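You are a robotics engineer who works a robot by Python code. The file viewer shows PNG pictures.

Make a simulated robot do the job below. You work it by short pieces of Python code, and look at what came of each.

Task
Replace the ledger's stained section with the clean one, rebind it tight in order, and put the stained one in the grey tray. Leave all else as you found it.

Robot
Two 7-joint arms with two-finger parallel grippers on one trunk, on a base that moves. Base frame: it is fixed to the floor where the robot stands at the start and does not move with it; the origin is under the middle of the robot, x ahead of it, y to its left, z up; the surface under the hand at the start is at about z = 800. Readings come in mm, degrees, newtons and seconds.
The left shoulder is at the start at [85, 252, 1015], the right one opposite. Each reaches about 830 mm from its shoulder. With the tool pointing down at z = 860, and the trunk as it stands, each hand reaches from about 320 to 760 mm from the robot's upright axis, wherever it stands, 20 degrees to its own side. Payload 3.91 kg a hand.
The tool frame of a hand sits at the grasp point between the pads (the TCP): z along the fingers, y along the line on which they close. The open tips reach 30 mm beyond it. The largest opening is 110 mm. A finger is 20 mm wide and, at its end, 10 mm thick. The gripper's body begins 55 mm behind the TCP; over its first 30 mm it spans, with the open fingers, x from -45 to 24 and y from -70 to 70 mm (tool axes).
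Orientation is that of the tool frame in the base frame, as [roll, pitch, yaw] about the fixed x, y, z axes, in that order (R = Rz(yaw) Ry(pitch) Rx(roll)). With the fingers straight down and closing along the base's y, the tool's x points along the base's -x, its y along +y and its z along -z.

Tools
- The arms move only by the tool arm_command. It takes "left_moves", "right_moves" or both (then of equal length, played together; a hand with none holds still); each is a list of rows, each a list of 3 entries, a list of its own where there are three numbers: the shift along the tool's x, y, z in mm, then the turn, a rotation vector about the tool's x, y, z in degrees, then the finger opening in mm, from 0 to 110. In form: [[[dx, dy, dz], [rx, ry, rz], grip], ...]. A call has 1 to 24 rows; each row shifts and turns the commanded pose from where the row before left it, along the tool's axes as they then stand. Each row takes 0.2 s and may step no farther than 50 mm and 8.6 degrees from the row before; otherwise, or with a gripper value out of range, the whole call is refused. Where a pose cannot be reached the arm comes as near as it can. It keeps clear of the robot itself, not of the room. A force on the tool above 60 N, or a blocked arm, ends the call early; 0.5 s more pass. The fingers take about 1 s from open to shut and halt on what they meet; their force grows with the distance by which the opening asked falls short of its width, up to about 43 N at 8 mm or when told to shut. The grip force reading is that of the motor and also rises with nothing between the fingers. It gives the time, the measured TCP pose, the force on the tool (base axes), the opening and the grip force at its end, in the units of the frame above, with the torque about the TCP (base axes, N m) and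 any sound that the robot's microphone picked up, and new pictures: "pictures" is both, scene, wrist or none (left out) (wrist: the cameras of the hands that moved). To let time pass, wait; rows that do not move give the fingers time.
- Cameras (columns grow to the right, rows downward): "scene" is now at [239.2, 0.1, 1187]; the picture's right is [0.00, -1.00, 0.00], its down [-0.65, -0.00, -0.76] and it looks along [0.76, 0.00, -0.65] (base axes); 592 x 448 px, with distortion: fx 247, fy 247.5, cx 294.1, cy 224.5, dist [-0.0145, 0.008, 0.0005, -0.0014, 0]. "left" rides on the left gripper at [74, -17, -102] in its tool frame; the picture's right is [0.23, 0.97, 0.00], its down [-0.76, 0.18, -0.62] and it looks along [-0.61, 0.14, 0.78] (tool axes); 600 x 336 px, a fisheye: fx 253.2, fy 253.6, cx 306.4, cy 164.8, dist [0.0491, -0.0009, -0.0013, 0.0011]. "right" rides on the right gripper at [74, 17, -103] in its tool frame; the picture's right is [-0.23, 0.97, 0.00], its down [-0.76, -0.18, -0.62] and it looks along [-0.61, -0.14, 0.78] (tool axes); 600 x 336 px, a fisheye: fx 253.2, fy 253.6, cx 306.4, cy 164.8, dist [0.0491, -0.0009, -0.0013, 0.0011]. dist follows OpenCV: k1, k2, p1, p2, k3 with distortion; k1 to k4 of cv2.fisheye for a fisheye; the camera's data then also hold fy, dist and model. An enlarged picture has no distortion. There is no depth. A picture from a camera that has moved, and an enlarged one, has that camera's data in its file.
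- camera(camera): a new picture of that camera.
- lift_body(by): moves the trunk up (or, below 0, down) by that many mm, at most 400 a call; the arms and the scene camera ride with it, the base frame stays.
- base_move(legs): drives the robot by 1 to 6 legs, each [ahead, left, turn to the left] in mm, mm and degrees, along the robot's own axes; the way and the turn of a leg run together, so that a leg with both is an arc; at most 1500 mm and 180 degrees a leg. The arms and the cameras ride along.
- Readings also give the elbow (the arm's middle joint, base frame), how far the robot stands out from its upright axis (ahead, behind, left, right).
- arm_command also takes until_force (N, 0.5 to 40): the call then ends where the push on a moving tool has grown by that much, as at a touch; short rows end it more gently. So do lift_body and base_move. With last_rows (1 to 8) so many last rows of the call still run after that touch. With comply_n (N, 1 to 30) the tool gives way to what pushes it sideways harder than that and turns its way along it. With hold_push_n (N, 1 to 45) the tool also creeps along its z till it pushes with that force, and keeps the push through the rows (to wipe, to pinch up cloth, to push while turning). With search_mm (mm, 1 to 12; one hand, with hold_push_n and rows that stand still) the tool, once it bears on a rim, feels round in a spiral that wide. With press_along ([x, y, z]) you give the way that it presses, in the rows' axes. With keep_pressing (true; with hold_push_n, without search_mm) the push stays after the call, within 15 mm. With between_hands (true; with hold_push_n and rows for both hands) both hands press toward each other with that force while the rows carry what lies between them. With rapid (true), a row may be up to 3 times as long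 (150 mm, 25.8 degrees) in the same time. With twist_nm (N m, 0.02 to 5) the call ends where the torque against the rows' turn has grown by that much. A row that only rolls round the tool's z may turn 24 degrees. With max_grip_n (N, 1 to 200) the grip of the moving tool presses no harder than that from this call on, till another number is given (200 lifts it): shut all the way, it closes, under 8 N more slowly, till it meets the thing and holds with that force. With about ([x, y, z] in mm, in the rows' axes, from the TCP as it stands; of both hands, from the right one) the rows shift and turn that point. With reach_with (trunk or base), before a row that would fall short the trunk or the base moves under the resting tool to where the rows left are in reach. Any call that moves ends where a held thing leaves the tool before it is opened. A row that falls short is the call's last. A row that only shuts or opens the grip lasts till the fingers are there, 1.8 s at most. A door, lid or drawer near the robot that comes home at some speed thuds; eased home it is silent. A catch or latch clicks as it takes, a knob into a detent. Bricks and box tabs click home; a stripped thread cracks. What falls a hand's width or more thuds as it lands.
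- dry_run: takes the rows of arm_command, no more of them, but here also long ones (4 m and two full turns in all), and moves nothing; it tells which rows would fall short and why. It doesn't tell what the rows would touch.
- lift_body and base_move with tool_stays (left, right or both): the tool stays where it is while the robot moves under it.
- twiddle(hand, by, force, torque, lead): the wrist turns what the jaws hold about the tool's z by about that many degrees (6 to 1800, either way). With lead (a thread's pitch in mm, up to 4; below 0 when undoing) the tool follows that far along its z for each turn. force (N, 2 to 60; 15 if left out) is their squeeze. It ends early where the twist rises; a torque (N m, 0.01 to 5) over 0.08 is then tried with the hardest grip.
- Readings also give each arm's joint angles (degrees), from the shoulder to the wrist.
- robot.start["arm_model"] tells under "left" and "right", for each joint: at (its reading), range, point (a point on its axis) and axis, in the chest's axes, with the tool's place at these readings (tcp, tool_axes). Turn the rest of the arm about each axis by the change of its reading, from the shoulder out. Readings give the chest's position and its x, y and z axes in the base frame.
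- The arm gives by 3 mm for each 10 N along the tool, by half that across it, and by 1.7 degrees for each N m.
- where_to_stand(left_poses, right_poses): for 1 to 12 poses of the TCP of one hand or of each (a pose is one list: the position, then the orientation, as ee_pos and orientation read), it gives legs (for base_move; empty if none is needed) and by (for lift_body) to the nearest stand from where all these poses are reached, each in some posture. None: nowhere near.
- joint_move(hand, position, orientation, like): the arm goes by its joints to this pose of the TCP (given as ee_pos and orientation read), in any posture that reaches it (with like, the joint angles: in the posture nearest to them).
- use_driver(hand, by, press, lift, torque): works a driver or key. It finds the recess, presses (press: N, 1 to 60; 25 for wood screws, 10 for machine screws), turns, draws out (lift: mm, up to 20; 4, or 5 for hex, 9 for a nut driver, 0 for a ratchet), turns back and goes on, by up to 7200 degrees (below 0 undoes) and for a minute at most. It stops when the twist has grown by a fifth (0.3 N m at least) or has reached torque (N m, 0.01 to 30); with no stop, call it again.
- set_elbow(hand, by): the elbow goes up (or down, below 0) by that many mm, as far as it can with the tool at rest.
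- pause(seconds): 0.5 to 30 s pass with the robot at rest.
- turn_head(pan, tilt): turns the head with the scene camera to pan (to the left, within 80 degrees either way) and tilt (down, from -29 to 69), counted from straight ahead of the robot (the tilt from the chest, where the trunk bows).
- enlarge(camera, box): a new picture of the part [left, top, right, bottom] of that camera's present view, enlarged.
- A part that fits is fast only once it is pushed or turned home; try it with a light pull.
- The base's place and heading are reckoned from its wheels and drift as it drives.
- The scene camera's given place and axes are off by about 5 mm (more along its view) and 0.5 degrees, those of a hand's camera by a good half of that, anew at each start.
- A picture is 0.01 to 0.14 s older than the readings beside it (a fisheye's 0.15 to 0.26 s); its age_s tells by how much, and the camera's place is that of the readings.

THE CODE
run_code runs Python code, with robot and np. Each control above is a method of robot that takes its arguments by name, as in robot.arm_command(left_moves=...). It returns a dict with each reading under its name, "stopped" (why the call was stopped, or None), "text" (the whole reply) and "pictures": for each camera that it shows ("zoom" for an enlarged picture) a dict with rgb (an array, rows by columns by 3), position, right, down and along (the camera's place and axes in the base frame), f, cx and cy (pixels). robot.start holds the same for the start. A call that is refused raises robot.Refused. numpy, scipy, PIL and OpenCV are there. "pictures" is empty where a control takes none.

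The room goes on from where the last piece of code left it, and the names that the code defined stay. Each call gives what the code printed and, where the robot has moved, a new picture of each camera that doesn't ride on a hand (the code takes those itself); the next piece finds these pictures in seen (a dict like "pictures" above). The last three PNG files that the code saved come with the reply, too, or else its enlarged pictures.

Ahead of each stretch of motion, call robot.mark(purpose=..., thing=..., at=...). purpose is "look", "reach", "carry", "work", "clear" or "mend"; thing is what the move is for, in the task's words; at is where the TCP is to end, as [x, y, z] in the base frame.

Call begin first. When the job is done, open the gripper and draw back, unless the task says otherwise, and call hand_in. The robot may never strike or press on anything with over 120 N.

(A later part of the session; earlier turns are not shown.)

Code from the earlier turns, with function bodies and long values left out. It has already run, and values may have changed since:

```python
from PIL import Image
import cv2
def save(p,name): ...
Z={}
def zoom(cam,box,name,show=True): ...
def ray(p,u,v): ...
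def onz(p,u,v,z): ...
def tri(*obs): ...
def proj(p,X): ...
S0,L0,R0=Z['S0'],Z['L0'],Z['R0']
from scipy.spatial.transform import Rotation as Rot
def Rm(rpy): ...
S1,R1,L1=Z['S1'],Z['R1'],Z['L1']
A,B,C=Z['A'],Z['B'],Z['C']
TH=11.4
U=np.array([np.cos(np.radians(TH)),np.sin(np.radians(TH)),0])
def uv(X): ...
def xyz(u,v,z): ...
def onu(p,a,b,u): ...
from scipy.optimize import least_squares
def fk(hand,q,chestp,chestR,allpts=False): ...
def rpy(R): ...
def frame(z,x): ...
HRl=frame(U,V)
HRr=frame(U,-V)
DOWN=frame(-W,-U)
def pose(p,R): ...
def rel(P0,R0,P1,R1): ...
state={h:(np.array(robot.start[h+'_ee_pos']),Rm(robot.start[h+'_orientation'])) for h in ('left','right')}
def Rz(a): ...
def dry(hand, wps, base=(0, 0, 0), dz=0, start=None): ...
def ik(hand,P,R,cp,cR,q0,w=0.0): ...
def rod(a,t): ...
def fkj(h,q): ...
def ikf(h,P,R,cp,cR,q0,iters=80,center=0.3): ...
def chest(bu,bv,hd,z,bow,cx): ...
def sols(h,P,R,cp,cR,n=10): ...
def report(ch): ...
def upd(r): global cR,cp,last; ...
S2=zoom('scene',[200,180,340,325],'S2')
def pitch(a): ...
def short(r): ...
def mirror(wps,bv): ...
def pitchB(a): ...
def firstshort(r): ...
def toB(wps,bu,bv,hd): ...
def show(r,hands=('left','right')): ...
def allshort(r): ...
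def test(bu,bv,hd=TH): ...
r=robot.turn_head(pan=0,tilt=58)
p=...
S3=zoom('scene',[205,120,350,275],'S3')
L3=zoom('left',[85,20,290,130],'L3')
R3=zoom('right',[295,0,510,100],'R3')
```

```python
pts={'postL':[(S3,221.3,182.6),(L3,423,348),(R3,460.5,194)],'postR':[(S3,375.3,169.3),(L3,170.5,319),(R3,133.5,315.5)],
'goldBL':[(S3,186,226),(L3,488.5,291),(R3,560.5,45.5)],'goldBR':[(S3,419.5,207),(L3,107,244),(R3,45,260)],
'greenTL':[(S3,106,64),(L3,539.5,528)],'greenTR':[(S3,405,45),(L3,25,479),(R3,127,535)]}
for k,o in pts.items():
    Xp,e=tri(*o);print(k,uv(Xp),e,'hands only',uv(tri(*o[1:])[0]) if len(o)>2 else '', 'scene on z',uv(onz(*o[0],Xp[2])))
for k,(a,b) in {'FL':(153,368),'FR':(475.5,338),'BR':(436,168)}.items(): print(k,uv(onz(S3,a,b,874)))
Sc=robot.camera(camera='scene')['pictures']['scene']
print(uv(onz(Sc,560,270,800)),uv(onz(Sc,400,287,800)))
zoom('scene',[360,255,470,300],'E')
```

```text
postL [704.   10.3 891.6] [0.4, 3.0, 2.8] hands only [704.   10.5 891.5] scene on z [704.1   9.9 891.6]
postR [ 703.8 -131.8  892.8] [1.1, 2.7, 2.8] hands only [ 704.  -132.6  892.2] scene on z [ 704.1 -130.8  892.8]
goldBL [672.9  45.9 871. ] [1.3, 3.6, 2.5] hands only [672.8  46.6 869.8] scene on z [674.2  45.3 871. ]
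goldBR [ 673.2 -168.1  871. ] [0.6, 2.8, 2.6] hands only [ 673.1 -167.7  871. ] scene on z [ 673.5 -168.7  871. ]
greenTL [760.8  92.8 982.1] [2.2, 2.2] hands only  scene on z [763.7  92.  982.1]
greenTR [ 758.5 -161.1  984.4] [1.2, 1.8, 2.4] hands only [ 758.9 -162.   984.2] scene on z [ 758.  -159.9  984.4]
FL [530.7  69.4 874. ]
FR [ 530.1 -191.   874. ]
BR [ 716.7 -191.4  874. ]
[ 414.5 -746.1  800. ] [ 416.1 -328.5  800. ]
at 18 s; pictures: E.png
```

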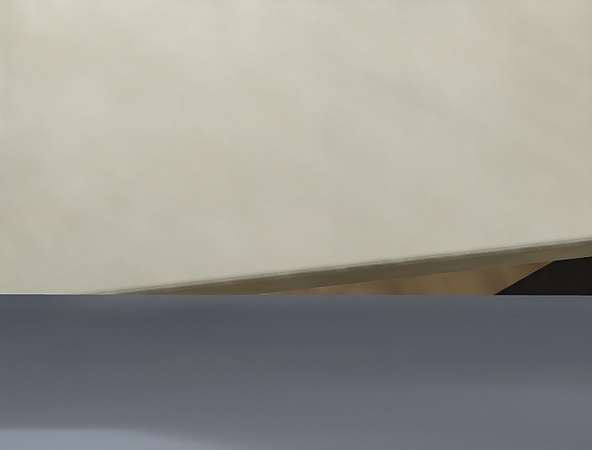

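```python
E=Z['E'];print(uv(onz(E,150,290,799)),uv(onz(E,590,237,799)))
from scipy.spatial.transform import Slerp
cmd={h:(state[h][0].copy(),state[h][1].copy()) for h in state}
grip={'left':110,'right':110}
def mkrows(h,wps,step=45,rstep=8.0,start=None):
    P0,R0=start or cmd[h];g0=grip[h];rows=[]
    for w in wps:
        P1,R1=np.array(w[0],float),w[1];g1=w[2] if len(w)>2 and w[2] is not None else g0
        st=w[3] if len(w)>3 else step
        rv=Rot.from_matrix(R0.T@R1).as_rotvec()
        n=int(max(1,np.ceil(np.linalg.norm(P1-P0)/st-1e-6),np.ceil(np.degrees(np.linalg.norm(rv))/rstep-1e-6)))
        Pa,Ra=P0,R0
        for i in range(1,n+1):
            Pb=P0+(P1-P0)*i/n;Rb=R0@Rot.from_rotvec(rv*i/n).as_matrix()
            rows.append(rel(Pa,Ra,Pb,Rb)+[float(g0+(g1-g0)*i/n)]);Pa,Ra=Pb,Rb
        P0,R0,g0=P1,R1,g1
    return rows,(P0,R0),g0
LOG=[]
def go(h,wps,step=45,rstep=8.0,check=True,quiet=False,**kw):
    rows,end,g=mkrows(h,wps,step,rstep)
    if check and len(rows)<=24:
        d=robot.dry_run(**{h+'_moves':rows})
        if 'every row' not in d['text']:
            print('DRY:',d['text']);raise RuntimeError('dry run short')
    r=None
    nch=int(np.ceil(len(rows)/24));per=int(np.ceil(len(rows)/nch))
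    for i in range(0,len(rows),per):
        r=robot.arm_command(**{h+'_moves':rows[i:i+per]},**kw)
        if r['stopped']: break
    upd(r);LOG.append(r)
    if r['stopped'] or kw.get('hold_push_n') or kw.get('comply_n'):
        cmd[h]=(state[h][0].copy(),state[h][1].copy())
    else: cmd[h]=end
    grip[h]=g
    if not quiet:
        show(r,(h,))
        print('  err vs aim',uv(state[h][0]-end[0]),np.round(uv(np.degrees(Rot.from_matrix(state[h][1]@end[1].T).as_rotvec())),2).tolist())
    return r
def mark(p,t,at): robot.mark(purpose=p,thing=t,at=[float(a) for a in at])
def cam(c,name=None):
    p=robot.camera(camera=c)['pictures'][c];Z[name or c]=p;save(p,(name or c)+'.png');return p
LEAN=pitch(-20)@DOWN
def tip2tcp(T,R): return T-30*R[:,2]
for tu,tz in ((735,905),(735,866),(684,866)):
    Pt=tip2tcp(xyz(tu,-61,tz),LEAN)
    print(uv(Pt),'body far corner',uv(Pt+LEAN@np.array([-45,0,-55])),uv(Pt+LEAN@np.array([-45,0,-85])),'finger far',uv(Pt+LEAN@np.array([-10,0,30])))
print(LEAN[:,2]@U,LEAN[:,0]@U)
```

```text
[ 412.9 -297.8  799. ] [ 415.2 -507.2  799. ]
[724.7 -61.  933.2] body far corner [ 748.2  -61.  1000.3] [ 738.   -61.  1028.5] finger far [744.4 -61.  908.4]
[724.7 -61.  894.2] body far corner [748.2 -61.  961.3] [738.  -61.  989.5] finger far [744.4 -61.  869.4]
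[673.7 -61.  894.2] body far corner [697.2 -61.  961.3] [687.  -61.  989.5] finger far [693.4 -61.  869.4]
0.34202014332566866 -0.9396926207859084
at 18 s; pictures: none, as the robot has not moved
```

```python
mark('reach','ledger',tip2tcp(xyz(735,-61,866),LEAN))
r=go('right',[(tip2tcp(xyz(733,-70,935),LEAN),LEAN,60),(tip2tcp(xyz(735,-61,900),LEAN),LEAN,60,20)])
cam('right');cam('left')
zoom('scene',[225,110,335,215],'S')
```

```text
t 19.8 stopped None
  right uvz [724.4 -61.9 929.3] z-axis [0.342, -0.003, -0.94] x-axis [-0.94, -0.0, -0.342] F [ 0.1  0.2 -1.1] T [-0.05, 0.0, 0.02] open 60.6 gf 0.0 q [  99   -2 -101   58   72  -67   60] el [ 462 -292 1174]
  > right joints allow a turn about the tool's z of: [140.0, -230.0]
  err vs aim [-0.4 -0.9  1.1] [-0.19, -0.0, -0.07]
at 20 s; pictures: scene, right.png, left.png, S.png
```

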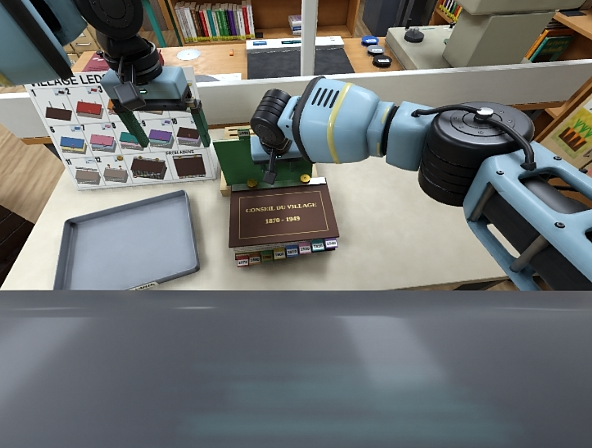

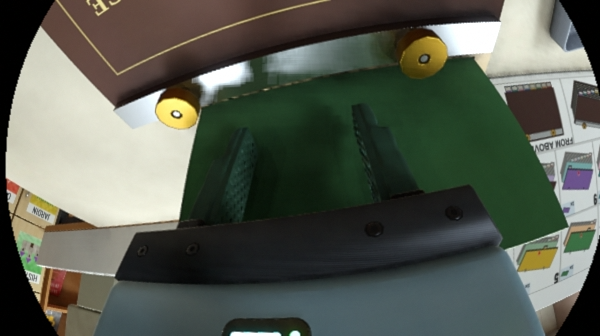

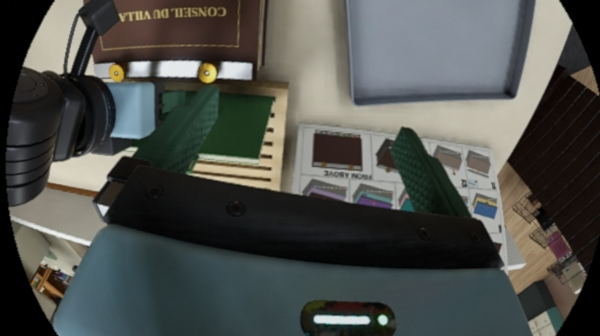

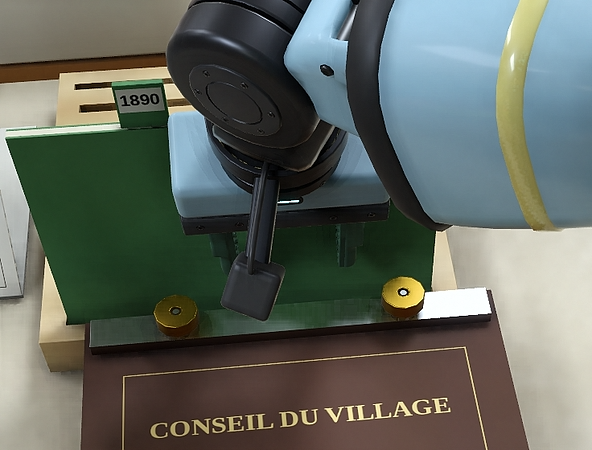

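```python
R4a=zoom('right',[140,70,215,145],'R4a',False);R4b=zoom('right',[385,15,460,90],'R4b',False);S4=Z['S']
r=go('right',[(tip2tcp(xyz(735,-61,865),LEAN),LEAN,60)],step=12,until_force=6)
if not r['stopped']:
    mark('work','ledger',tip2tcp(xyz(683,-61,865),LEAN))
    r=go('right',[(tip2tcp(xyz(683,-61,865),LEAN),LEAN,60)],step=8,until_force=32)
S5=zoom('scene',[205,150,350,290],'S5')
save(R4a,'R4a.png');save(R4b,'R4b.png')
```

```text
t 21.6 stopped None
  right uvz [725.7 -62.  892.8] z-axis [0.34, -0.005, -0.94] x-axis [-0.94, 0.003, -0.34] F [-0.3  0.2  0.2] T [-0.02, 0.02, 0.0] open 60.6 gf 0.1 q [  95   -3 -102   54   70  -64   60] el [ 459 -283 1151]
  > right joints allow a turn about the tool's z of: [120.0, -230.0]
  err vs aim [ 0.9 -1.  -0.4] [-0.19, 0.1, -0.27]
t 24.1 stopped None
  right uvz [675.6 -60.2 894.3] z-axis [0.35, -0.006, -0.937] x-axis [-0.937, 0.003, -0.35] F [8.  0.2 0.5] T [0.03, -0.14, -0.02] open 60.6 gf 0.1 q [  98    3 -104   73   65  -66   73] el [ 459 -317 1161]
  > right joints allow a turn about the tool's z of: [140.0, -250.0]
  err vs aim [2.9 0.8 1.1] [-0.28, -0.5, -0.3]
at 24 s; pictures: scene, S5.png, R4a.png, R4b.png
```

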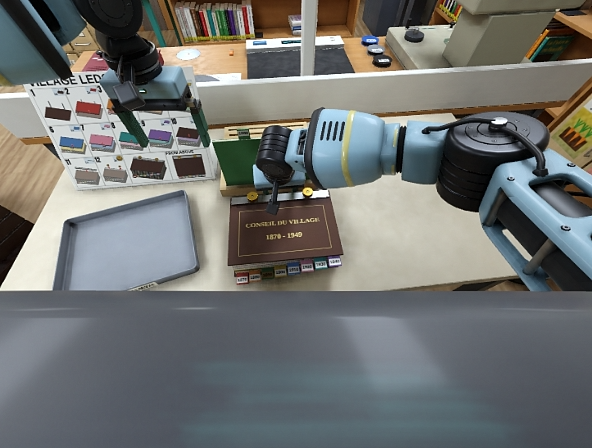

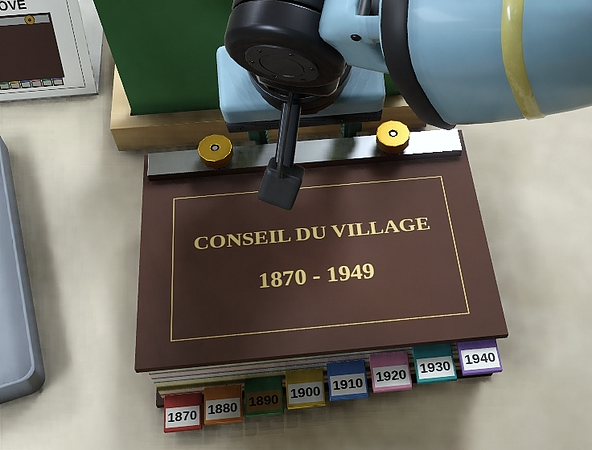

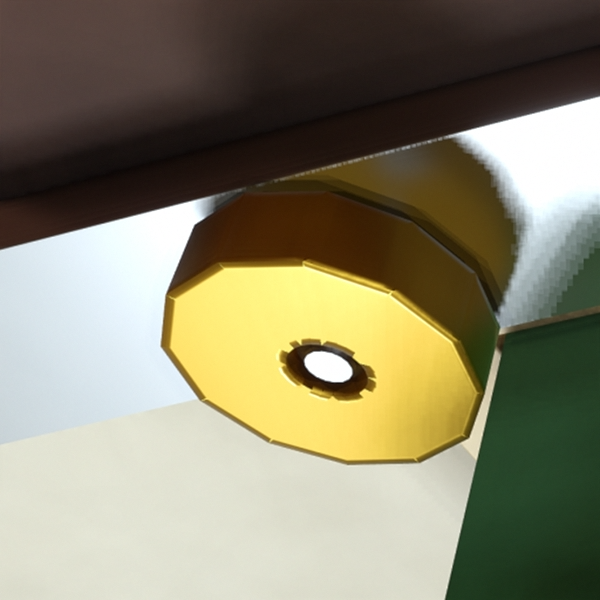

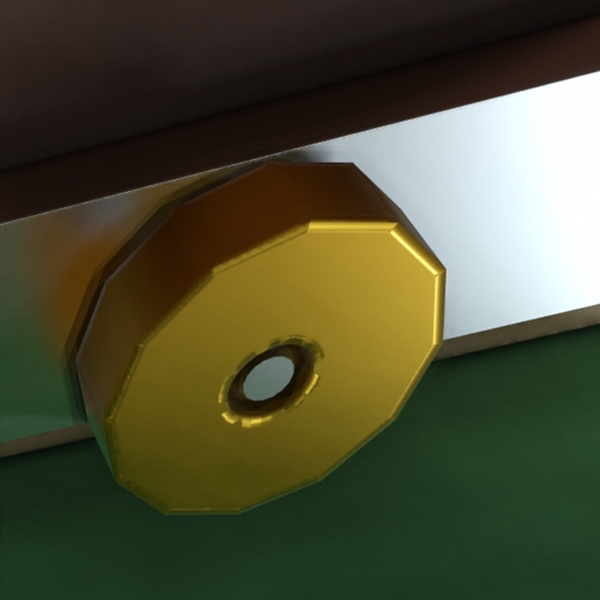

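```python
for k,(a,b,z) in {'FL':(133.5,369,874),'FR':(508,334,874),'postL':(215,147.3,892),'postR':(392.5,132.7,892)}.items(): print(k,uv(onz(S5,a,b,z)))
print('old',uv(onz(S3,221.3,182.6,892)),uv(onz(S3,375.3,169.3,892)))
print('R cam before pull', uv(tri((R4a,328,366.5),(R3,133.5,315.5))[0]),uv(tri((R4b,268.5,379),(R3,460.5,194))[0]))
print('R cam on z',uv(onz(R4a,328,366.5,892)),uv(onz(R4b,268.5,379,892)))
print('R+S',uv(tri((R4a,328,366.5),(S3,375.3,169.3))[0]),uv(tri((R4b,268.5,379),(S3,221.3,182.6))[0]))
p=cam('right');
for c in ('left','right'):
    print(c,[proj(robot.camera(camera=c)['pictures'][c],xyz(660,v,892)) for v in (10,-131)])
```

```text
FL [486.6  70.5 874. ]
FR [ 485.  -190.7  874. ]
postL [660.2   9.1 892. ]
postR [ 659.9 -131.8  892. ]
old [703.8   9.9 892. ] [ 704.8 -130.9  892. ]
R cam before pull [ 704.5 -133.4  897.9] [702.2   4.2 901.6]
R cam on z [ 709.6 -138.6  892. ] [710.2   9.2 892. ]
R+S [ 700.4 -130.1  900. ] [712.7  11.4 885.4]
left [array([204.5,  41.1]), array([110.7,  44.5])]
right [array([452.6, 104.2]), array([173.8, 160. ])]
at 24 s; pictures: right.png
```

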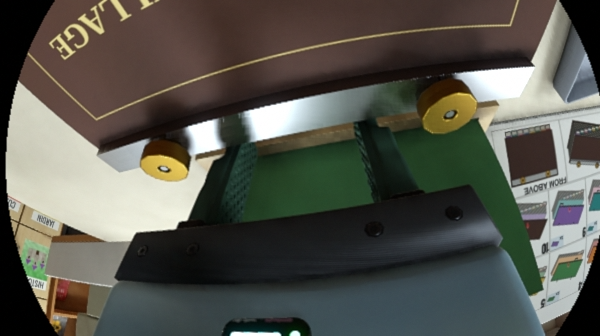

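```python
Z['R5a']=zoom('right',[130,130,200,200],'R5a',False);Z['R5b']=zoom('right',[410,70,485,145],'R5b',False);Z['L5']=zoom('left',[90,20,230,70],'L5',False)
mark('reach',"ledger's right nut",xyz(660,-132,912))
r=go('right',[(tip2tcp(xyz(688,-61,868),LEAN),LEAN,60),(tip2tcp(xyz(684,-63,912),LEAN),pitch(-17)@DOWN,55),(xyz(660,-132,942),DOWN,44)],step=35)
p=cam('right')
print(proj(p,xyz(660,-132,894)),proj(p,xyz(660,9,894)))
R6=zoom('right',[225,70,385,190],'R6')
S6=zoom('scene',[240,140,345,225],'S6')
```

```text
t 25.7 stopped None
  right uvz [ 659.5 -132.6  940.3] z-axis [-0.003, -0.0, -1.0] x-axis [-1.0, -0.003, 0.003] F [ 0.9  0.  -0.4] T [-0.0, -0.02, 0.0] open 44.5 gf 0.0 q [100  10 -97  70  87 -81  54] el [ 460 -358 1184]
  > right joints allow a turn about the tool's z of: [120.0, -220.0]
  err vs aim [-0.5 -0.6 -1.7] [-0.0, 0.2, 0.2]
[308.4 110.9] [503.   80.3]
at 26 s; pictures: scene, right.png, R6.png, S6.png
```

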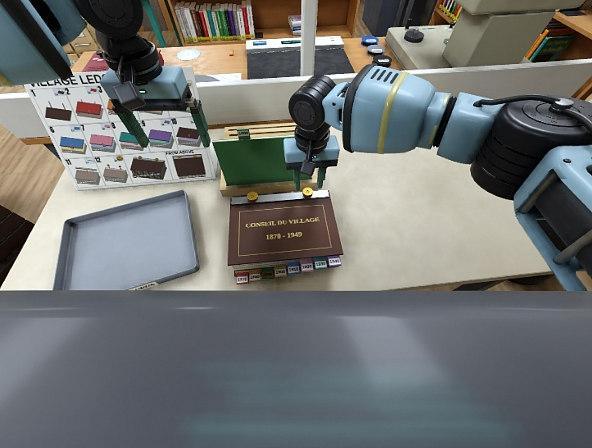

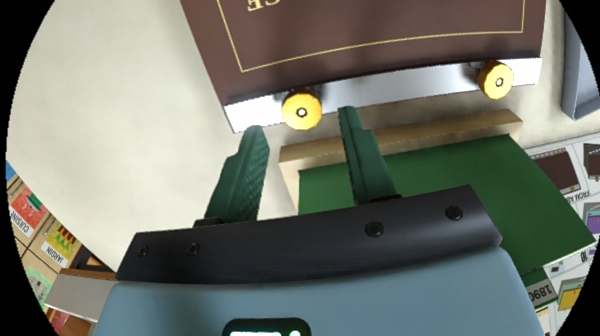

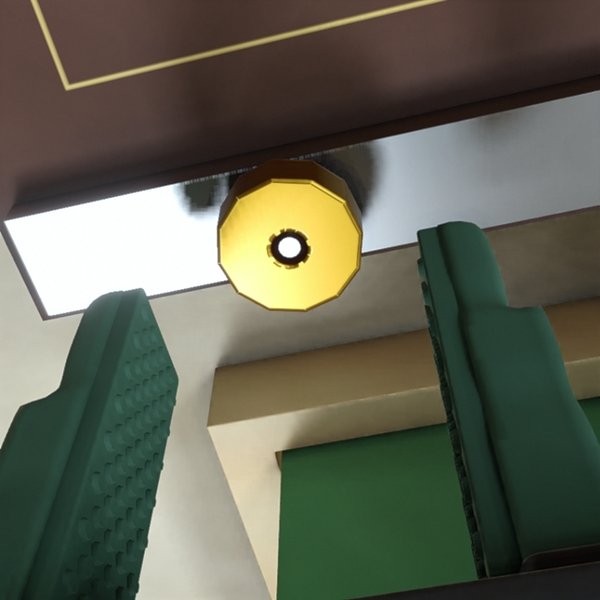

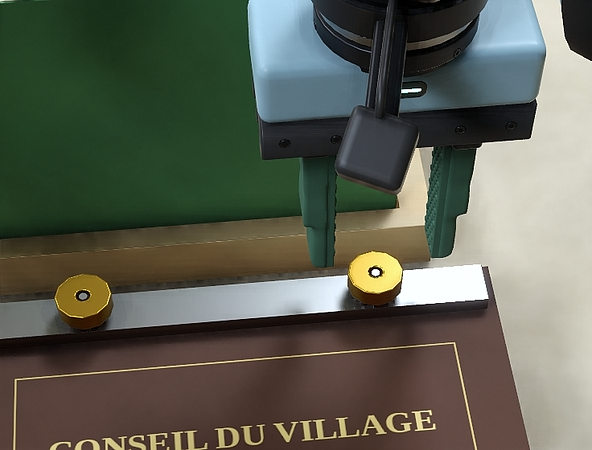

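```python
np.set_printoptions(precision=2,suppress=True)
for k in ('L3','L5'): print(k,Z[k]['position'],np.round(Z[k]['along'],4).tolist())
L6=zoom('left',[90,15,235,75],'L6');print(L6['position'],np.round(L6['along'],4).tolist())
for r in LOG: print(r['left_ee_pos'],r['left_orientation'],r['left_joint angles'],r['chest position'])
for k in ('S3','S5','S6'): print(k,Z[k]['position'],np.round(Z[k]['along'],4).tolist())
P,R=state['right'];print(R.T@(R6['position']-P))
R6b=zoom('right',[465,45,535,115],'R6b')
def mont(names,fn,s=1):
    ims=[Z[n]['rgb'] for n in names];h=max(i.shape[0] for i in ims)
    Image.fromarray(np.hstack([np.pad(i,((0,h-i.shape[0]),(0,0),(0,0))) for i in ims])).save(fn)
mont(['R5a','R5b'],'m.png')
```

```text
L3 [ 557.6  240.2 1192.6] [0.5925, 0.1934, -0.782]
L5 [ 558.4  239.5 1192.3] [0.5915, 0.1953, -0.7822]
[ 558.3  239.4 1192.7] [0.5905, 0.1958, -0.7829]
[628.4, 264.3, 1089.9] [179.9, 0.0, -174.9] [118.9, 40.7, -98.5, 91.3, 99.6, -89.7, 49.8] [145.5, -12.2, 1226.0]
[628.4, 264.0, 1089.8] [179.9, 0.0, -174.9] [118.9, 40.7, -98.5, 91.3, 99.6, -89.7, 49.8] [145.4, -12.5, 1226.0]
[628.6, 263.6, 1088.9] [179.9, -0.1, -174.9] [119.1, 40.7, -98.4, 91.4, 99.6, -89.8, 49.9] [146.7, -12.2, 1226.0]
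[628.6, 263.7, 1090.5] [179.9, 0.0, -174.9] [119.0, 40.7, -98.4, 91.4, 99.6, -89.7, 49.8] [145.8, -11.5, 1226.0]
S3 [ 262.3   -1.8 1384. ] [0.5284, 0.0486, -0.8476]
S5 [ 263.8   -1.6 1383.3] [0.5278, 0.0485, -0.848]
S6 [ 262.5   -2.  1383.9] [0.5283, 0.0487, -0.8477]
[  70.8    15.89 -101.15]
at 26 s; pictures: L6.png, R6b.png, m.png
```

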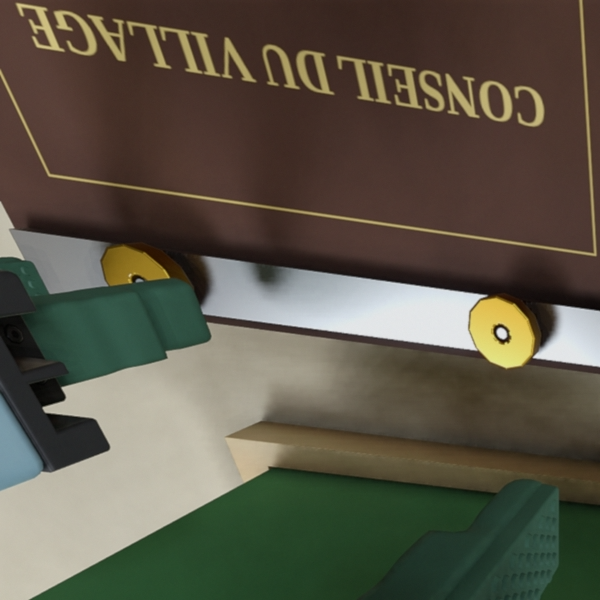

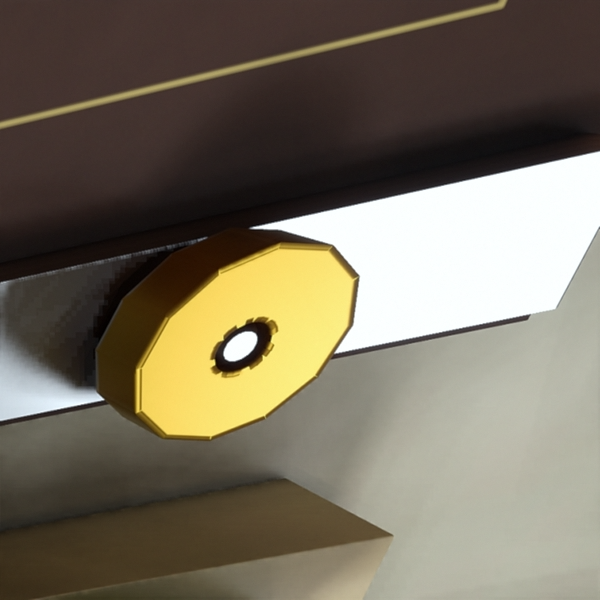

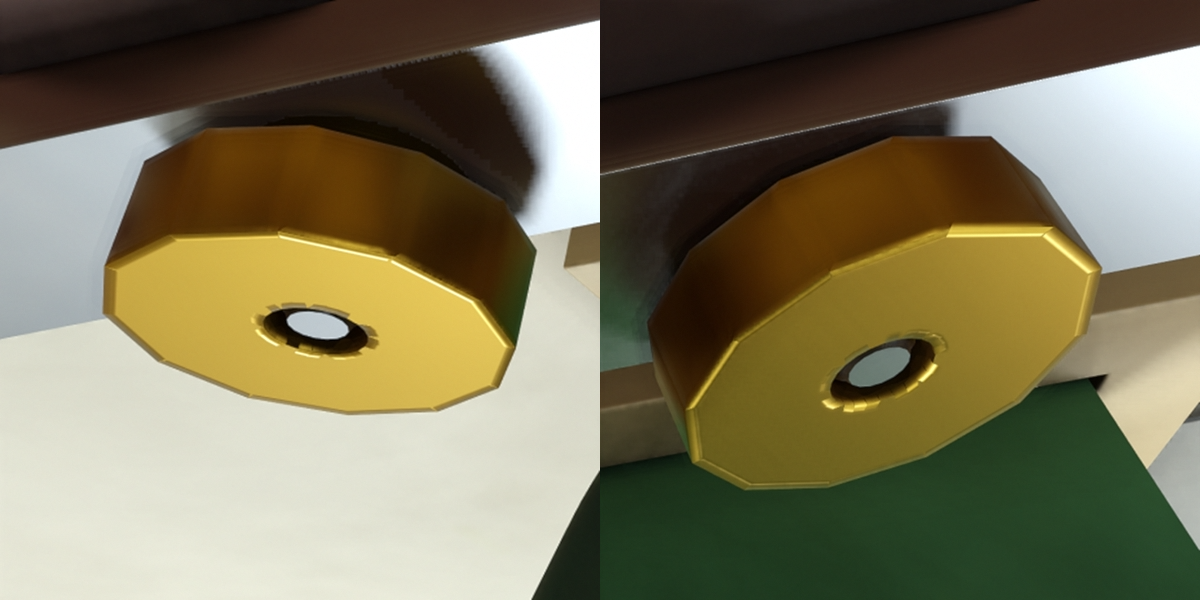

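```python
OBS=[]  # (camera, picture, point, u, v, sigma_px)
def ob(c,p,**pts):
    for k,(u,v,*s) in pts.items(): OBS.append((c,p,k,u,v,s[0] if s else 1.0))
ob('scene',S3,postL1=(221.3,182.6,.6),postR1=(375.3,169.3,.6),gBL1=(186,226),gBR1=(419.5,207),greenTL=(106,64,1.5),greenTR=(405,45,2))
ob('left',L3,postL1=(423,348),postR1=(170.5,319),gBL1=(488.5,291),gBR1=(107,244),greenTL=(539.5,528,2),greenTR=(25,479,2))
ob('right',R3,postL1=(460.5,194),postR1=(133.5,315.5),gBL1=(560.5,45.5),gBR1=(45,260),greenTR=(127,535,2))
ob('right',R4a,postR1=(328,366.5));ob('right',R4b,postL1=(268.5,379))
ob('scene',S5,postL2=(215,147.3,.6),postR2=(392.5,132.7,.6),gBL2=(174.5,198),gBR2=(442,176))
ob('scene',S6,postL2=(82.5,296,.7),postR2=(375,271.7,.7),gBL2=(15.5,379.5),gBR2=(455,343))
ob('right',Z['R5a'],postR2=(318.5,324.5));ob('right',Z['R5b'],postL2=(279.5,367))
ob('right',R6,postR2=(289,247.5),gBR2=(68,88),rackR=(208,426,1.5));ob('right',R6b,postL2=(239.5,346.5),gBL2=(505,6,2))
ob('left',L6,postL2=(501.5,333.5),gBL2=(594.5,254),gBR2=(50,175),rackR=(226,437,1.5))
ob('scene',S0,postL0=(208,184,1.5),postR0=(352,168,1.5),gFL0=(164,319),gFR0=(429,282),gBR0=(393,199),cFL0=(128,343),cFR0=(466,294))
ob('scene',A,gFL0=(202,118),cFL0=(89.5,190));ob('scene',B,gFR0=(360,72),cFR0=(471,109));ob('scene',C,postR0=(199,151),gBR0=(380,286))
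ob('scene',S2,postR0=(362.5,159.3),gFL0=(189,327),gFR0=(436,287),gBR0=(403.5,190),cFL0=(159,352,1.5),cFR0=(469,302,1.5))
ob('left',L0,gFL0=(352,391),gFR0=(115,384),gBR0=(218,502),cFL0=(369,367),cFR0=(65,358));ob('left',L1,postR0=(204.5,257),gBR0=(151,204),gFL0=(374,18))
ob('right',R0,gFL0=(441,397),cFL0=(493,354),postL0=(360,557,1.5));ob('right',R1,postL0=(339,26,1.5))
CAL={c:np.zeros(6) for c in ('scene','left','right')}
def corr(p,x):
    Rc=np.column_stack([p['right'],p['down'],p['along']]);U_,_,Vt=np.linalg.svd(Rc);Rc=U_@Vt
    Rn=Rc@cv2.Rodrigues(np.radians(np.array(x[3:],float)))[0]
    q=dict(p);q['position']=np.array(p['position'])+Rc@x[:3];q['right'],q['down'],q['along']=Rn.T;return q
def fix(p,c): return corr(p,CAL[c])
FIXED={};SAMEZ=[['postL1','postR1','postL2','postR2','postL0','postR0'],['gBL1','gBR1','gBL2','gBR2','gFL0','gFR0','gBR0','cFL0','cFR0']]
SAMED=[[('postL1','postR1'),('postL2','postR2'),('postL0','postR0')],[('gBL1','gBR1'),('gBL2','gBR2'),('gFL0','gFR0')]]
def BA(verbose=True):
    names=sorted({o[2] for o in OBS}-set(FIXED));poses=sorted({(o[0],tuple(o[1]['position'])) for o in OBS})
    cams=['scene','left','right'];ni={n:i for i,n in enumerate(names)};pi={n:i for i,n in enumerate(poses)}
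    X0=[]
    for n in names:
        oo=[(o[1],o[3],o[4]) for o in OBS if o[2]==n];X0.append(tri(*oo)[0])
    x0=np.r_[np.zeros(18+6*len(poses)),np.ravel(X0)];o0=18+6*len(poses)
    def f(x):
        Xs=x[o0:].reshape(-1,3);res=[];pt=lambda n:FIXED[n] if n in FIXED else Xs[ni[n]]
        cache={}
        for c,p,n,u,v,s in OBS:
            k=pi[(c,tuple(p['position']))];ci=cams.index(c)
            if id(p) not in cache: cache[id(p)]=corr(p,x[6*ci:6*ci+6]+x[18+6*k:24+6*k])
            res+=list((proj(cache[id(p)],pt(n))-(u,v))/s)
        res+=list(x[:6]/[3,3,5,.5,.5,.5])+list(x[6:18]/([2.5,2.5,3,.3,.3,.3]*2))
        res+=list(x[18:o0]/([.5,.5,.5,.06,.06,.06]*len(poses)))
        for g in SAMEZ:
            z=np.array([pt(n)[2] for n in g]);res+=list((z-z.mean())/.2)
        for g in SAMED:
            d=np.array([np.linalg.norm(pt(a)-pt(b)) for a,b in g]);res+=list((d-d.mean())/.1)
        return np.array(res)
    s=least_squares(f,x0,loss='soft_l1',f_scale=2)
    for i,c in enumerate(cams): CAL[c]=s.x[6*i:6*i+6]
    cov=np.linalg.inv(s.jac.T@s.jac);sd=np.sqrt(np.diag(cov))
    PT={n:s.x[o0:].reshape(-1,3)[ni[n]] for n in names}
    if verbose:
        for i,c in enumerate(cams): print(c,CAL[c],'sd',sd[6*i:6*i+6])
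        for n in names: print(n,uv(PT[n]),sd[o0+3*ni[n]:o0+3*ni[n]+3])
        rr=s.fun[:2*len(OBS)].reshape(-1,2)
        print('rms',np.sqrt((rr**2).mean()),'big',[(OBS[i][0],OBS[i][2],rr[i].round(1).tolist()) for i in range(len(OBS)) if np.abs(rr[i]).max()>2.5])
        print('pose noise',np.abs(s.x[18:o0].reshape(-1,6)).max(0))
    return PT
PT=BA()
P,R=state['right']
for nm,p in (('raw',R6),('cal',fix(R6,'right'))):
    print(nm,[proj(p,P+R@np.array(t)) for t in ([10,-22.2,30],[-10,-22.2,30],[10,22.2,30])],'seen (142,290) (178,376) (418,231)')
```

```text
scene [ 0.4   1.89 -1.15  0.1  -0.1   0.03] sd [2.25 1.95 1.8  0.15 0.19 0.13]
left [-2.97  1.91  0.85  0.17 -0.06  0.17] sd [1.99 1.71 1.74 0.19 0.18 0.16]
right [ 3.06 -3.75 -3.45 -0.01 -0.06 -0.17] sd [1.96 1.62 1.41 0.18 0.15 0.12]
cFL0 [529.38  68.65 875.17] [1.57 1.96 1.64]
cFR0 [ 529.49 -190.68  875.14] [1.72 2.06 1.65]
gBL1 [670.07  45.65 875.18] [1.55 2.02 1.65]
gBL2 [625.31  44.6  875.39] [1.52 2.   1.64]
gBR0 [ 669.79 -166.29  875.25] [1.93 2.14 1.64]
gBR1 [ 670.37 -165.2   875.22] [1.65 2.07 1.65]
gBR2 [ 624.59 -166.27  875.16] [1.58 2.06 1.64]
gFL0 [548.3   44.43 875.24] [1.57 1.93 1.63]
gFR0 [ 548.44 -166.43  875.27] [1.68 2.02 1.64]
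greenTL [756.96  91.82 987.2 ] [3.32 2.29 3.32]
greenTR [ 755.3  -158.61  986.59] [1.95 2.17 1.8 ]
postL0 [699.51   9.35 896.28] [2.23 2.14 1.61]
postL1 [700.73  10.4  896.26] [1.55 1.99 1.61]
postL2 [655.53   9.03 896.24] [1.51 1.97 1.59]
postR0 [ 700.35 -130.91  896.24] [1.9  2.12 1.6 ]
postR1 [ 700.69 -129.85  896.27] [1.58 2.03 1.6 ]
postR2 [ 654.8  -131.21  896.2 ] [1.51 2.02 1.6 ]
rackR [ 739.4  -178.23  829.53] [1.98 2.2  2.34]
rms 0.5568932959278593 big []
pose noise [0.95 0.46 1.07 0.03 0.04 0.06]
raw [array([163.08, 257.99]), array([199.8 , 357.29]), array([432.57, 199.31])] seen (142,290) (178,376) (418,231)
cal [array([149.63, 283.8 ]), array([186.39, 379.06]), array([412.09, 228.44])] seen (142,290) (178,376) (418,231)
at 26 s; pictures: none, as the robot has not moved
```

```python
def crop(p,box,s,fn,marks=(),grid=True):
    l,t,r_,b=box;im=p['rgb'][t:b,l:r_];im=cv2.resize(im,None,fx=s,fy=s,interpolation=cv2.INTER_CUBIC).copy()
    if grid:
        st=10 if s>=5 else 20
        for x in range((l//st+1)*st,r_,st):
            X_=int((x-l+.5)*s);cv2.line(im,(X_,0),(X_,6),(255,0,0),1);cv2.putText(im,str(x),(X_-12,18),0,.38,(255,0,0),1)
        for y in range((t//st+1)*st,b,st):
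            Y_=int((y-t+.5)*s);cv2.line(im,(0,Y_),(6,Y_),(255,0,0),1);cv2.putText(im,str(y),(8,Y_+4),0,.38,(255,0,0),1)
    for m in marks: cv2.drawMarker(im,(int((m[0]-l+.5)*s),int((m[1]-t+.5)*s)),(255,0,255),cv2.MARKER_CROSS,8,1)
    Image.fromarray(im).save(fn)
P,R=state['right'];tp=[P+R@np.array([x,y,30]) for x in (10,-10) for y in (-23.3,23.3)]
crop(S6,(295,205,475,285),6,'c1.png',[proj(fix(S6,'scene'),t) for t in tp])
crop(L6,(120,255,240,365),7,'c2.png',[proj(fix(L6,'left'),t) for t in tp])
Pl,Rl=state['left'];tl=[Pl+Rl@np.array([x,y,30]) for x in (10,-10) for y in (-56.1,56.1)]
La=zoom('left',[180,70,240,130],'La',False);Lb=zoom('left',[375,110,435,170],'Lb',False)
for n in ('La','Lb'):
    Z[n+'m']=dict(Z[n]);im=Z[n]['rgb'].copy()
    for t in tl:
        q=proj(fix(Z[n],'left'),t);cv2.drawMarker(im,(int(q[0]),int(q[1])),(255,0,255),cv2.MARKER_CROSS,10,1);print(n,q)
    Z[n+'m']['rgb']=im
mont(['Lam','Lbm'],'m.png')
```

```text
La [417.71 222.25]
La [1977.31  559.89]
La [415.05 488.39]
La [1859.32  775.42]
Lb [-1362.    -153.97]
Lb [272.97 199.99]
Lb [-1364.78   125.03]
Lb [149.28 425.92]
at 26 s; pictures: c1.png, c2.png, m.png
```

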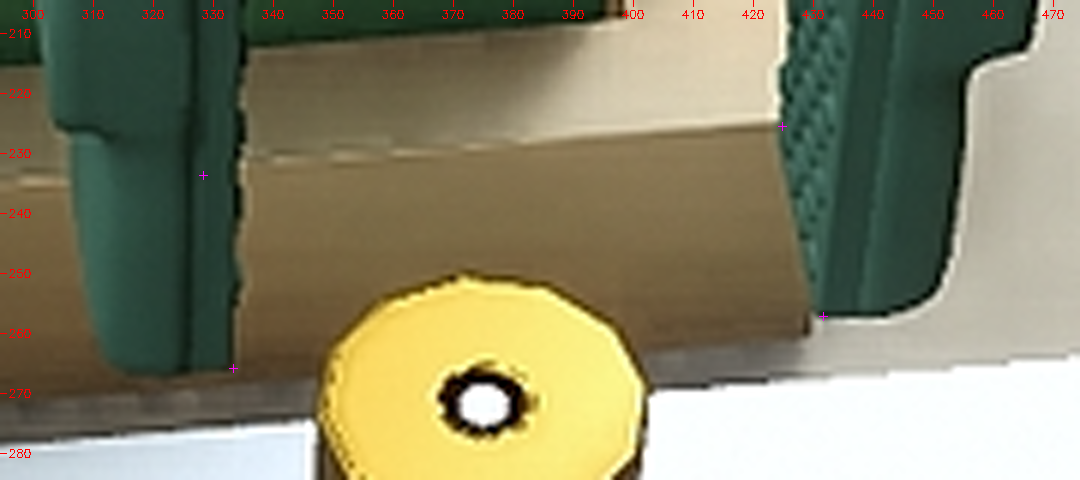

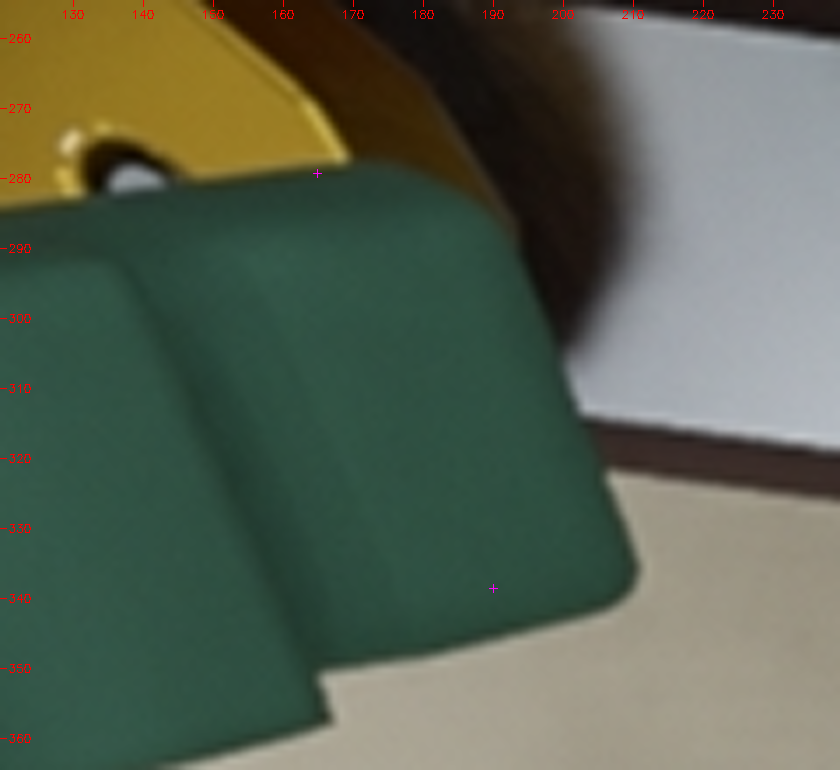

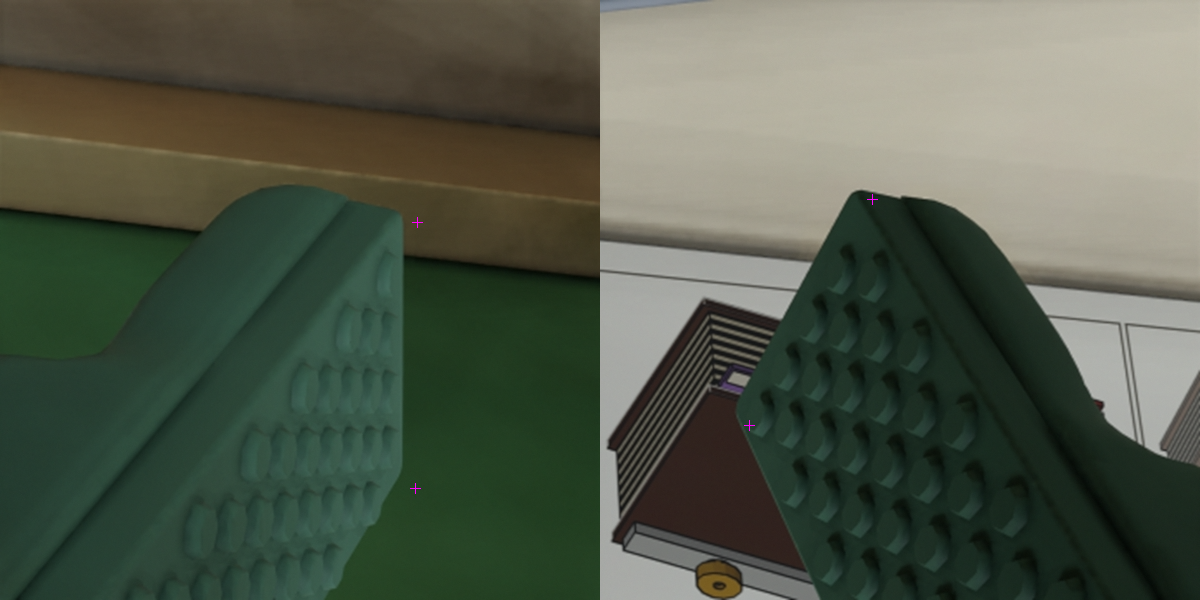

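```python
FIXED.update(rt1=tp[0],rt2=tp[1],rt3=tp[2],lt1=tl[0],lt2=tl[1],lt3=tl[2],lt4=tl[3])
ob('right',R6,rt1=(142,290,4),rt2=(418,231,4),rt3=(178,376,4))
ob('scene',S6,rt1=(430.5,257,1.3),rt2=(333,266,1.3),rt3=(425,225,1.3))
ob('left',La,lt1=(402,211,8),lt3=(402,474,8));ob('left',Lb,lt2=(258,187,8),lt4=(135,412,8))
PT=BA()
print('bar top',uv(tri((fix(R6,'right'),5,221),(fix(S6,'scene'),487,298),(fix(L6,'left'),10,229))[0]))
print('edge',uv(onz(fix(E,'scene'),150,290,801)),uv(onz(fix(E,'scene'),590,237,801)))
```

```text
scene [ 0.41  1.7  -2.28  0.07 -0.12  0.07] sd [1.9  1.56 1.24 0.15 0.17 0.11]
left [-1.86  2.96  0.84  0.27 -0.12  0.2 ] sd [0.65 0.68 0.8  0.17 0.13 0.1 ]
right [ 3.05 -3.76 -3.62 -0.01 -0.05 -0.12] sd [0.62 0.68 1.01 0.18 0.13 0.1 ]
cFL0 [529.6   69.33 874.95] [0.87 0.75 1.02]
cFR0 [ 529.41 -190.78  874.94] [1.11 0.85 1.03]
gBL1 [670.31  46.23 874.96] [0.9  0.65 1.02]
gBL2 [625.49  45.12 875.16] [0.62 0.4  1.01]
gBR0 [ 670.08 -166.34  875.03] [1.3  0.78 1.01]
gBR1 [ 670.38 -165.25  875.01] [1.   0.67 1.02]
gBR2 [ 624.52 -166.39  874.97] [0.69 0.4  1.01]
gFL0 [548.54  45.01 875.03] [0.86 0.68 1.01]
gFR0 [ 548.44 -166.48  875.06] [1.06 0.76 1.02]
greenTL [757.89  92.47 986.82] [2.97 1.2  3.11]
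greenTR [ 755.68 -158.67  986.49] [1.4  0.93 1.22]
postL0 [700.18   9.81 896.04] [1.79 0.9  0.92]
postL1 [701.03  10.87 896.01] [0.88 0.56 0.92]
postL2 [655.81   9.42 895.99] [0.62 0.33 0.91]
postR0 [ 700.86 -130.91  896.  ] [1.25 0.74 0.92]
postR1 [ 700.83 -129.84  896.03] [0.92 0.57 0.92]
postR2 [ 654.88 -131.29  895.96] [0.67 0.34 0.92]
rackR [ 739.63 -178.49  829.15] [1.45 0.75 1.85]
rms 0.5712185356448564 big []
pose noise [0.77 0.49 1.11 0.03 0.03 0.07]
bar top [ 643.66 -185.11  883.01]
edge [ 410.79 -296.05  801.  ] [ 413.02 -504.6   801.  ]
at 26 s; pictures: none, as the robot has not moved
```

```python
postR=np.array([654.9,-131.3]);postL=np.array([655.8,9.4])
mark('reach',"ledger's right nut",xyz(*postR,915.5))
r=go('right',[(xyz(*postR,928),DOWN,38),(xyz(*postR,915.5),DOWN,38)],step=10,until_force=6)
zoom('right',[245,75,365,175],'R')
if not r['stopped']:
    r=go('right',[(xyz(*postR,915.5),DOWN,0)])
    mark('work',"ledger's right nut",xyz(*postR,915.5))
    for a in (2,5,10,20):
        r=go('right',[(xyz(*postR,915.5),Rz(a)@DOWN,0)],rstep=4)
zoom('scene',[205,150,350,290],'S')
```

```text
t 27.2 stopped None
  right uvz [ 654.61 -131.58  915.6 ] z-axis [-0.003, -0.0, -1.0] x-axis [-1.0, -0.003, 0.003] F [-0.04 -0.2   0.3 ] T [-0.01, -0.04, 0.0] open 38.3 gf 0.0 q [ 98  10 -99  70  87 -78  54] el [ 457 -356 1171]
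  > right joints allow a turn about the tool's z of: [120.0, -220.0]
  err vs aim [-0.29 -0.28  0.1 ] [-0.0, 0.2, 0.2]
t 28.0 stopped None
  right uvz [ 655.55 -130.96  914.8 ] z-axis [-0.003, 0.002, -1.0] x-axis [-1.0, -0.003, 0.003] F [ 0.34  1.67 -0.4 ] T [0.1, -0.03, 0.01] open 25.6 gf 42.9 q [ 98  10 -99  70  87 -78  54] el [ 457 -356 1171]
  > right joints allow a turn about the tool's z of: [120.0, -220.0]
  err vs aim [ 0.65  0.34 -0.7 ] [0.1, 0.2, 0.2]
t 28.6 stopped None
  right uvz [ 655.53 -131.06  914.8 ] z-axis [-0.005, 0.002, -1.0] x-axis [-1.0, -0.03, 0.005] F [ 0.91  4.   -0.2 ] T [-0.0, 0.03, -0.11] open 25.6 gf 43.3 q [ 98  10 -99  70  87 -78  53] el [ 457 -356 1171]
  > right joints allow a turn about the tool's z of: [120.0, -220.0]
  err vs aim [ 0.63  0.24 -0.7 ] [0.09, 0.3, -0.3]
t 29.1 stopped None
  right uvz [ 655.51 -131.15  914.8 ] z-axis [-0.004, 0.001, -1.0] x-axis [-0.997, -0.077, 0.003] F [0.59 1.92 0.3 ] T [-0.01, 0.03, -0.11] open 25.6 gf 42.9 q [ 98  10 -99  70  86 -78  50] el [ 457 -356 1170]
  > right joints allow a turn about the tool's z of: [120.0, -220.0]
  err vs aim [ 0.61  0.15 -0.7 ] [0.08, 0.21, -0.6]
t 29.7 stopped None
  right uvz [ 655.59 -131.27  914.8 ] z-axis [-0.003, -0.001, -1.0] x-axis [-0.985, -0.17, 0.003] F [ 0.27 -0.16 -0.1 ] T [0.02, -0.01, -0.07] open 25.6 gf 43.2 q [ 98  10 -99  69  86 -78  44] el [ 457 -356 1170]
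  > right joints allow a turn about the tool's z of: [130.0, -210.0]
  err vs aim [ 0.69  0.03 -0.7 ] [-0.03, 0.2, -0.2]
t 30.6 stopped None
  right uvz [ 655.7 -131.7  914.8] z-axis [-0.004, 0.002, -1.0] x-axis [-0.94, -0.342, 0.003] F [ 0.04 -0.82  0.  ] T [0.01, -0.0, -0.09] open 25.6 gf 43.5 q [ 98  10 -98  69  86 -78  34] el [ 456 -355 1168]
  > right joints allow a turn about the tool's z of: [140.0, -200.0]
  err vs aim [ 0.8 -0.4 -0.7] [0.12, 0.26, -0.0]
at 31 s; pictures: scene, R.png, S.png
```

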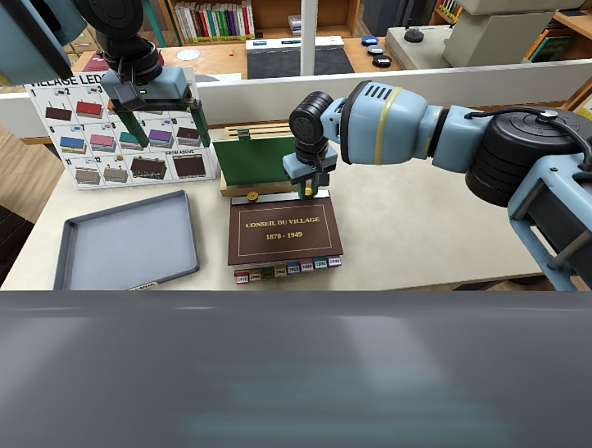

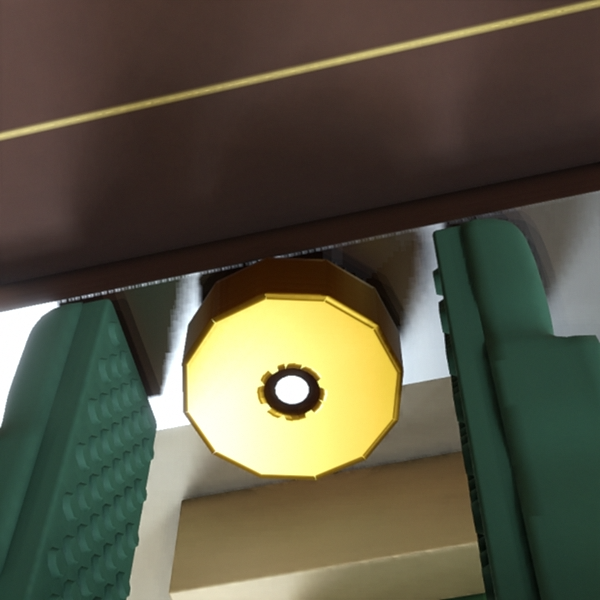

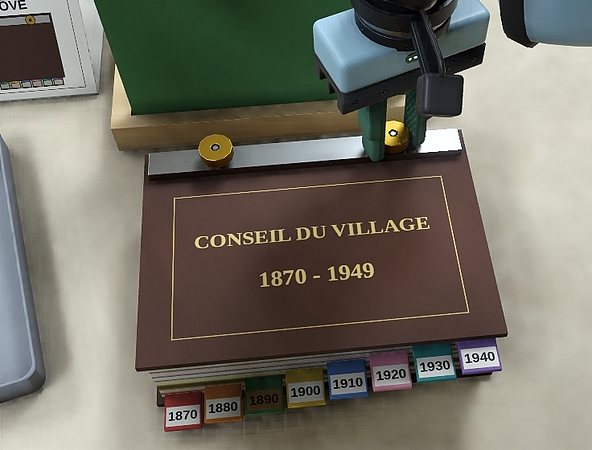

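```python
r=robot.twiddle(hand='right',by=-720,force=15,torque=0.3,lead=-1.0);show(r,('right',))
cmd['right']=(state['right'][0].copy(),state['right'][1].copy());grip['right']=r['right_opening']
zoom('right',[245,75,365,175],'R');zoom('scene',[280,165,340,210],'S')
```

```text
t 77.8 stopped None
  right uvz [ 656.39 -130.82  917.4 ] z-axis [0.001, -0.009, -1.0] x-axis [0.939, 0.344, -0.002] F [-0.45 -0.22  0.7 ] T [0.0, 0.0, -0.01] open 41.2 gf 0.0 q [  86    9  -77   69   68  -92 -149] el [ 445 -349 1112]
  > fingers rolled: -720.0
  > strokes: 5
at 78 s; pictures: scene, R.png, S.png
```

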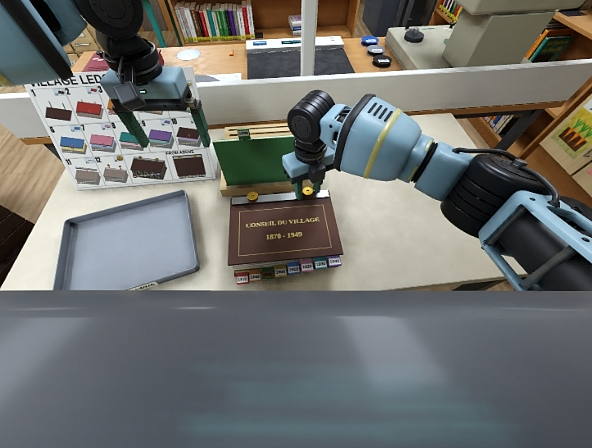

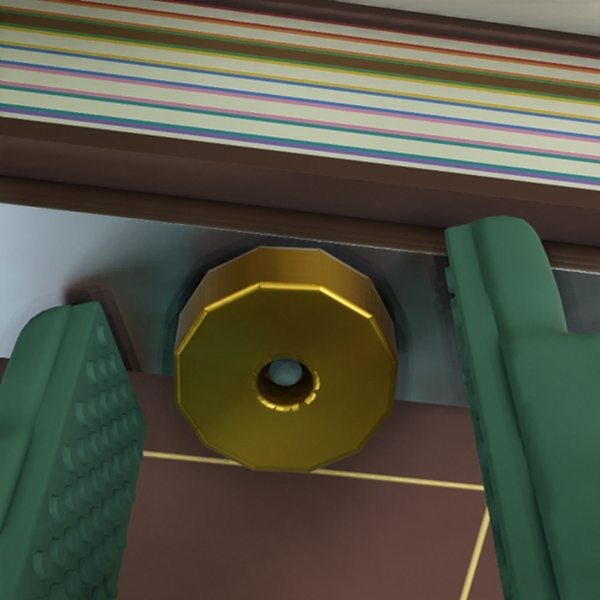

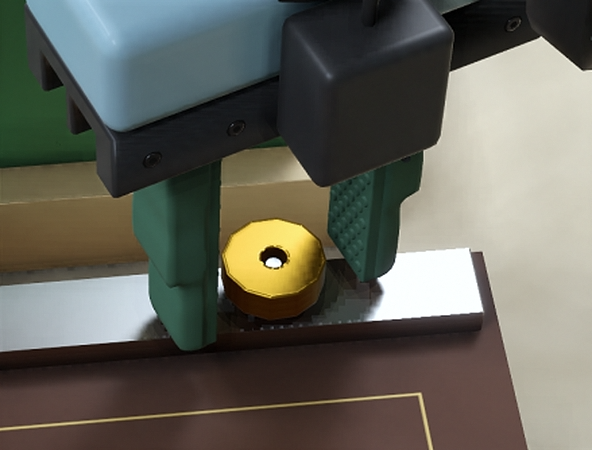

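```python
Rr_,Ss_=fix(Z['R'],'right'),fix(Z['S'],'scene')
print('nut top',*[uv(x) if i==0 else x for i,x in enumerate(tri((Rr_,288,383),(Ss_,274,257.5)))])
print('post top',*[uv(x) if i==0 else x for i,x in enumerate(tri((Rr_,286,372),(Ss_,274,263.5)))])
N=zoom('scene',[205,120,350,275],'N',False)
d=cv2.absdiff(N['rgb'],S3['rgb']);Image.fromarray(np.hstack([N['rgb'][:230,:330],S3['rgb'][:230,:330],d[:230,:330]])).save('m.png')
zoom('left',[40,20,230,200],'L')
```

```text
nut top [ 657.99 -131.83  894.47] [0.5, 0.5]
post top [ 657.97 -131.75  892.05] [0.3, 0.3]
at 78 s; pictures: m.png, L.png
```

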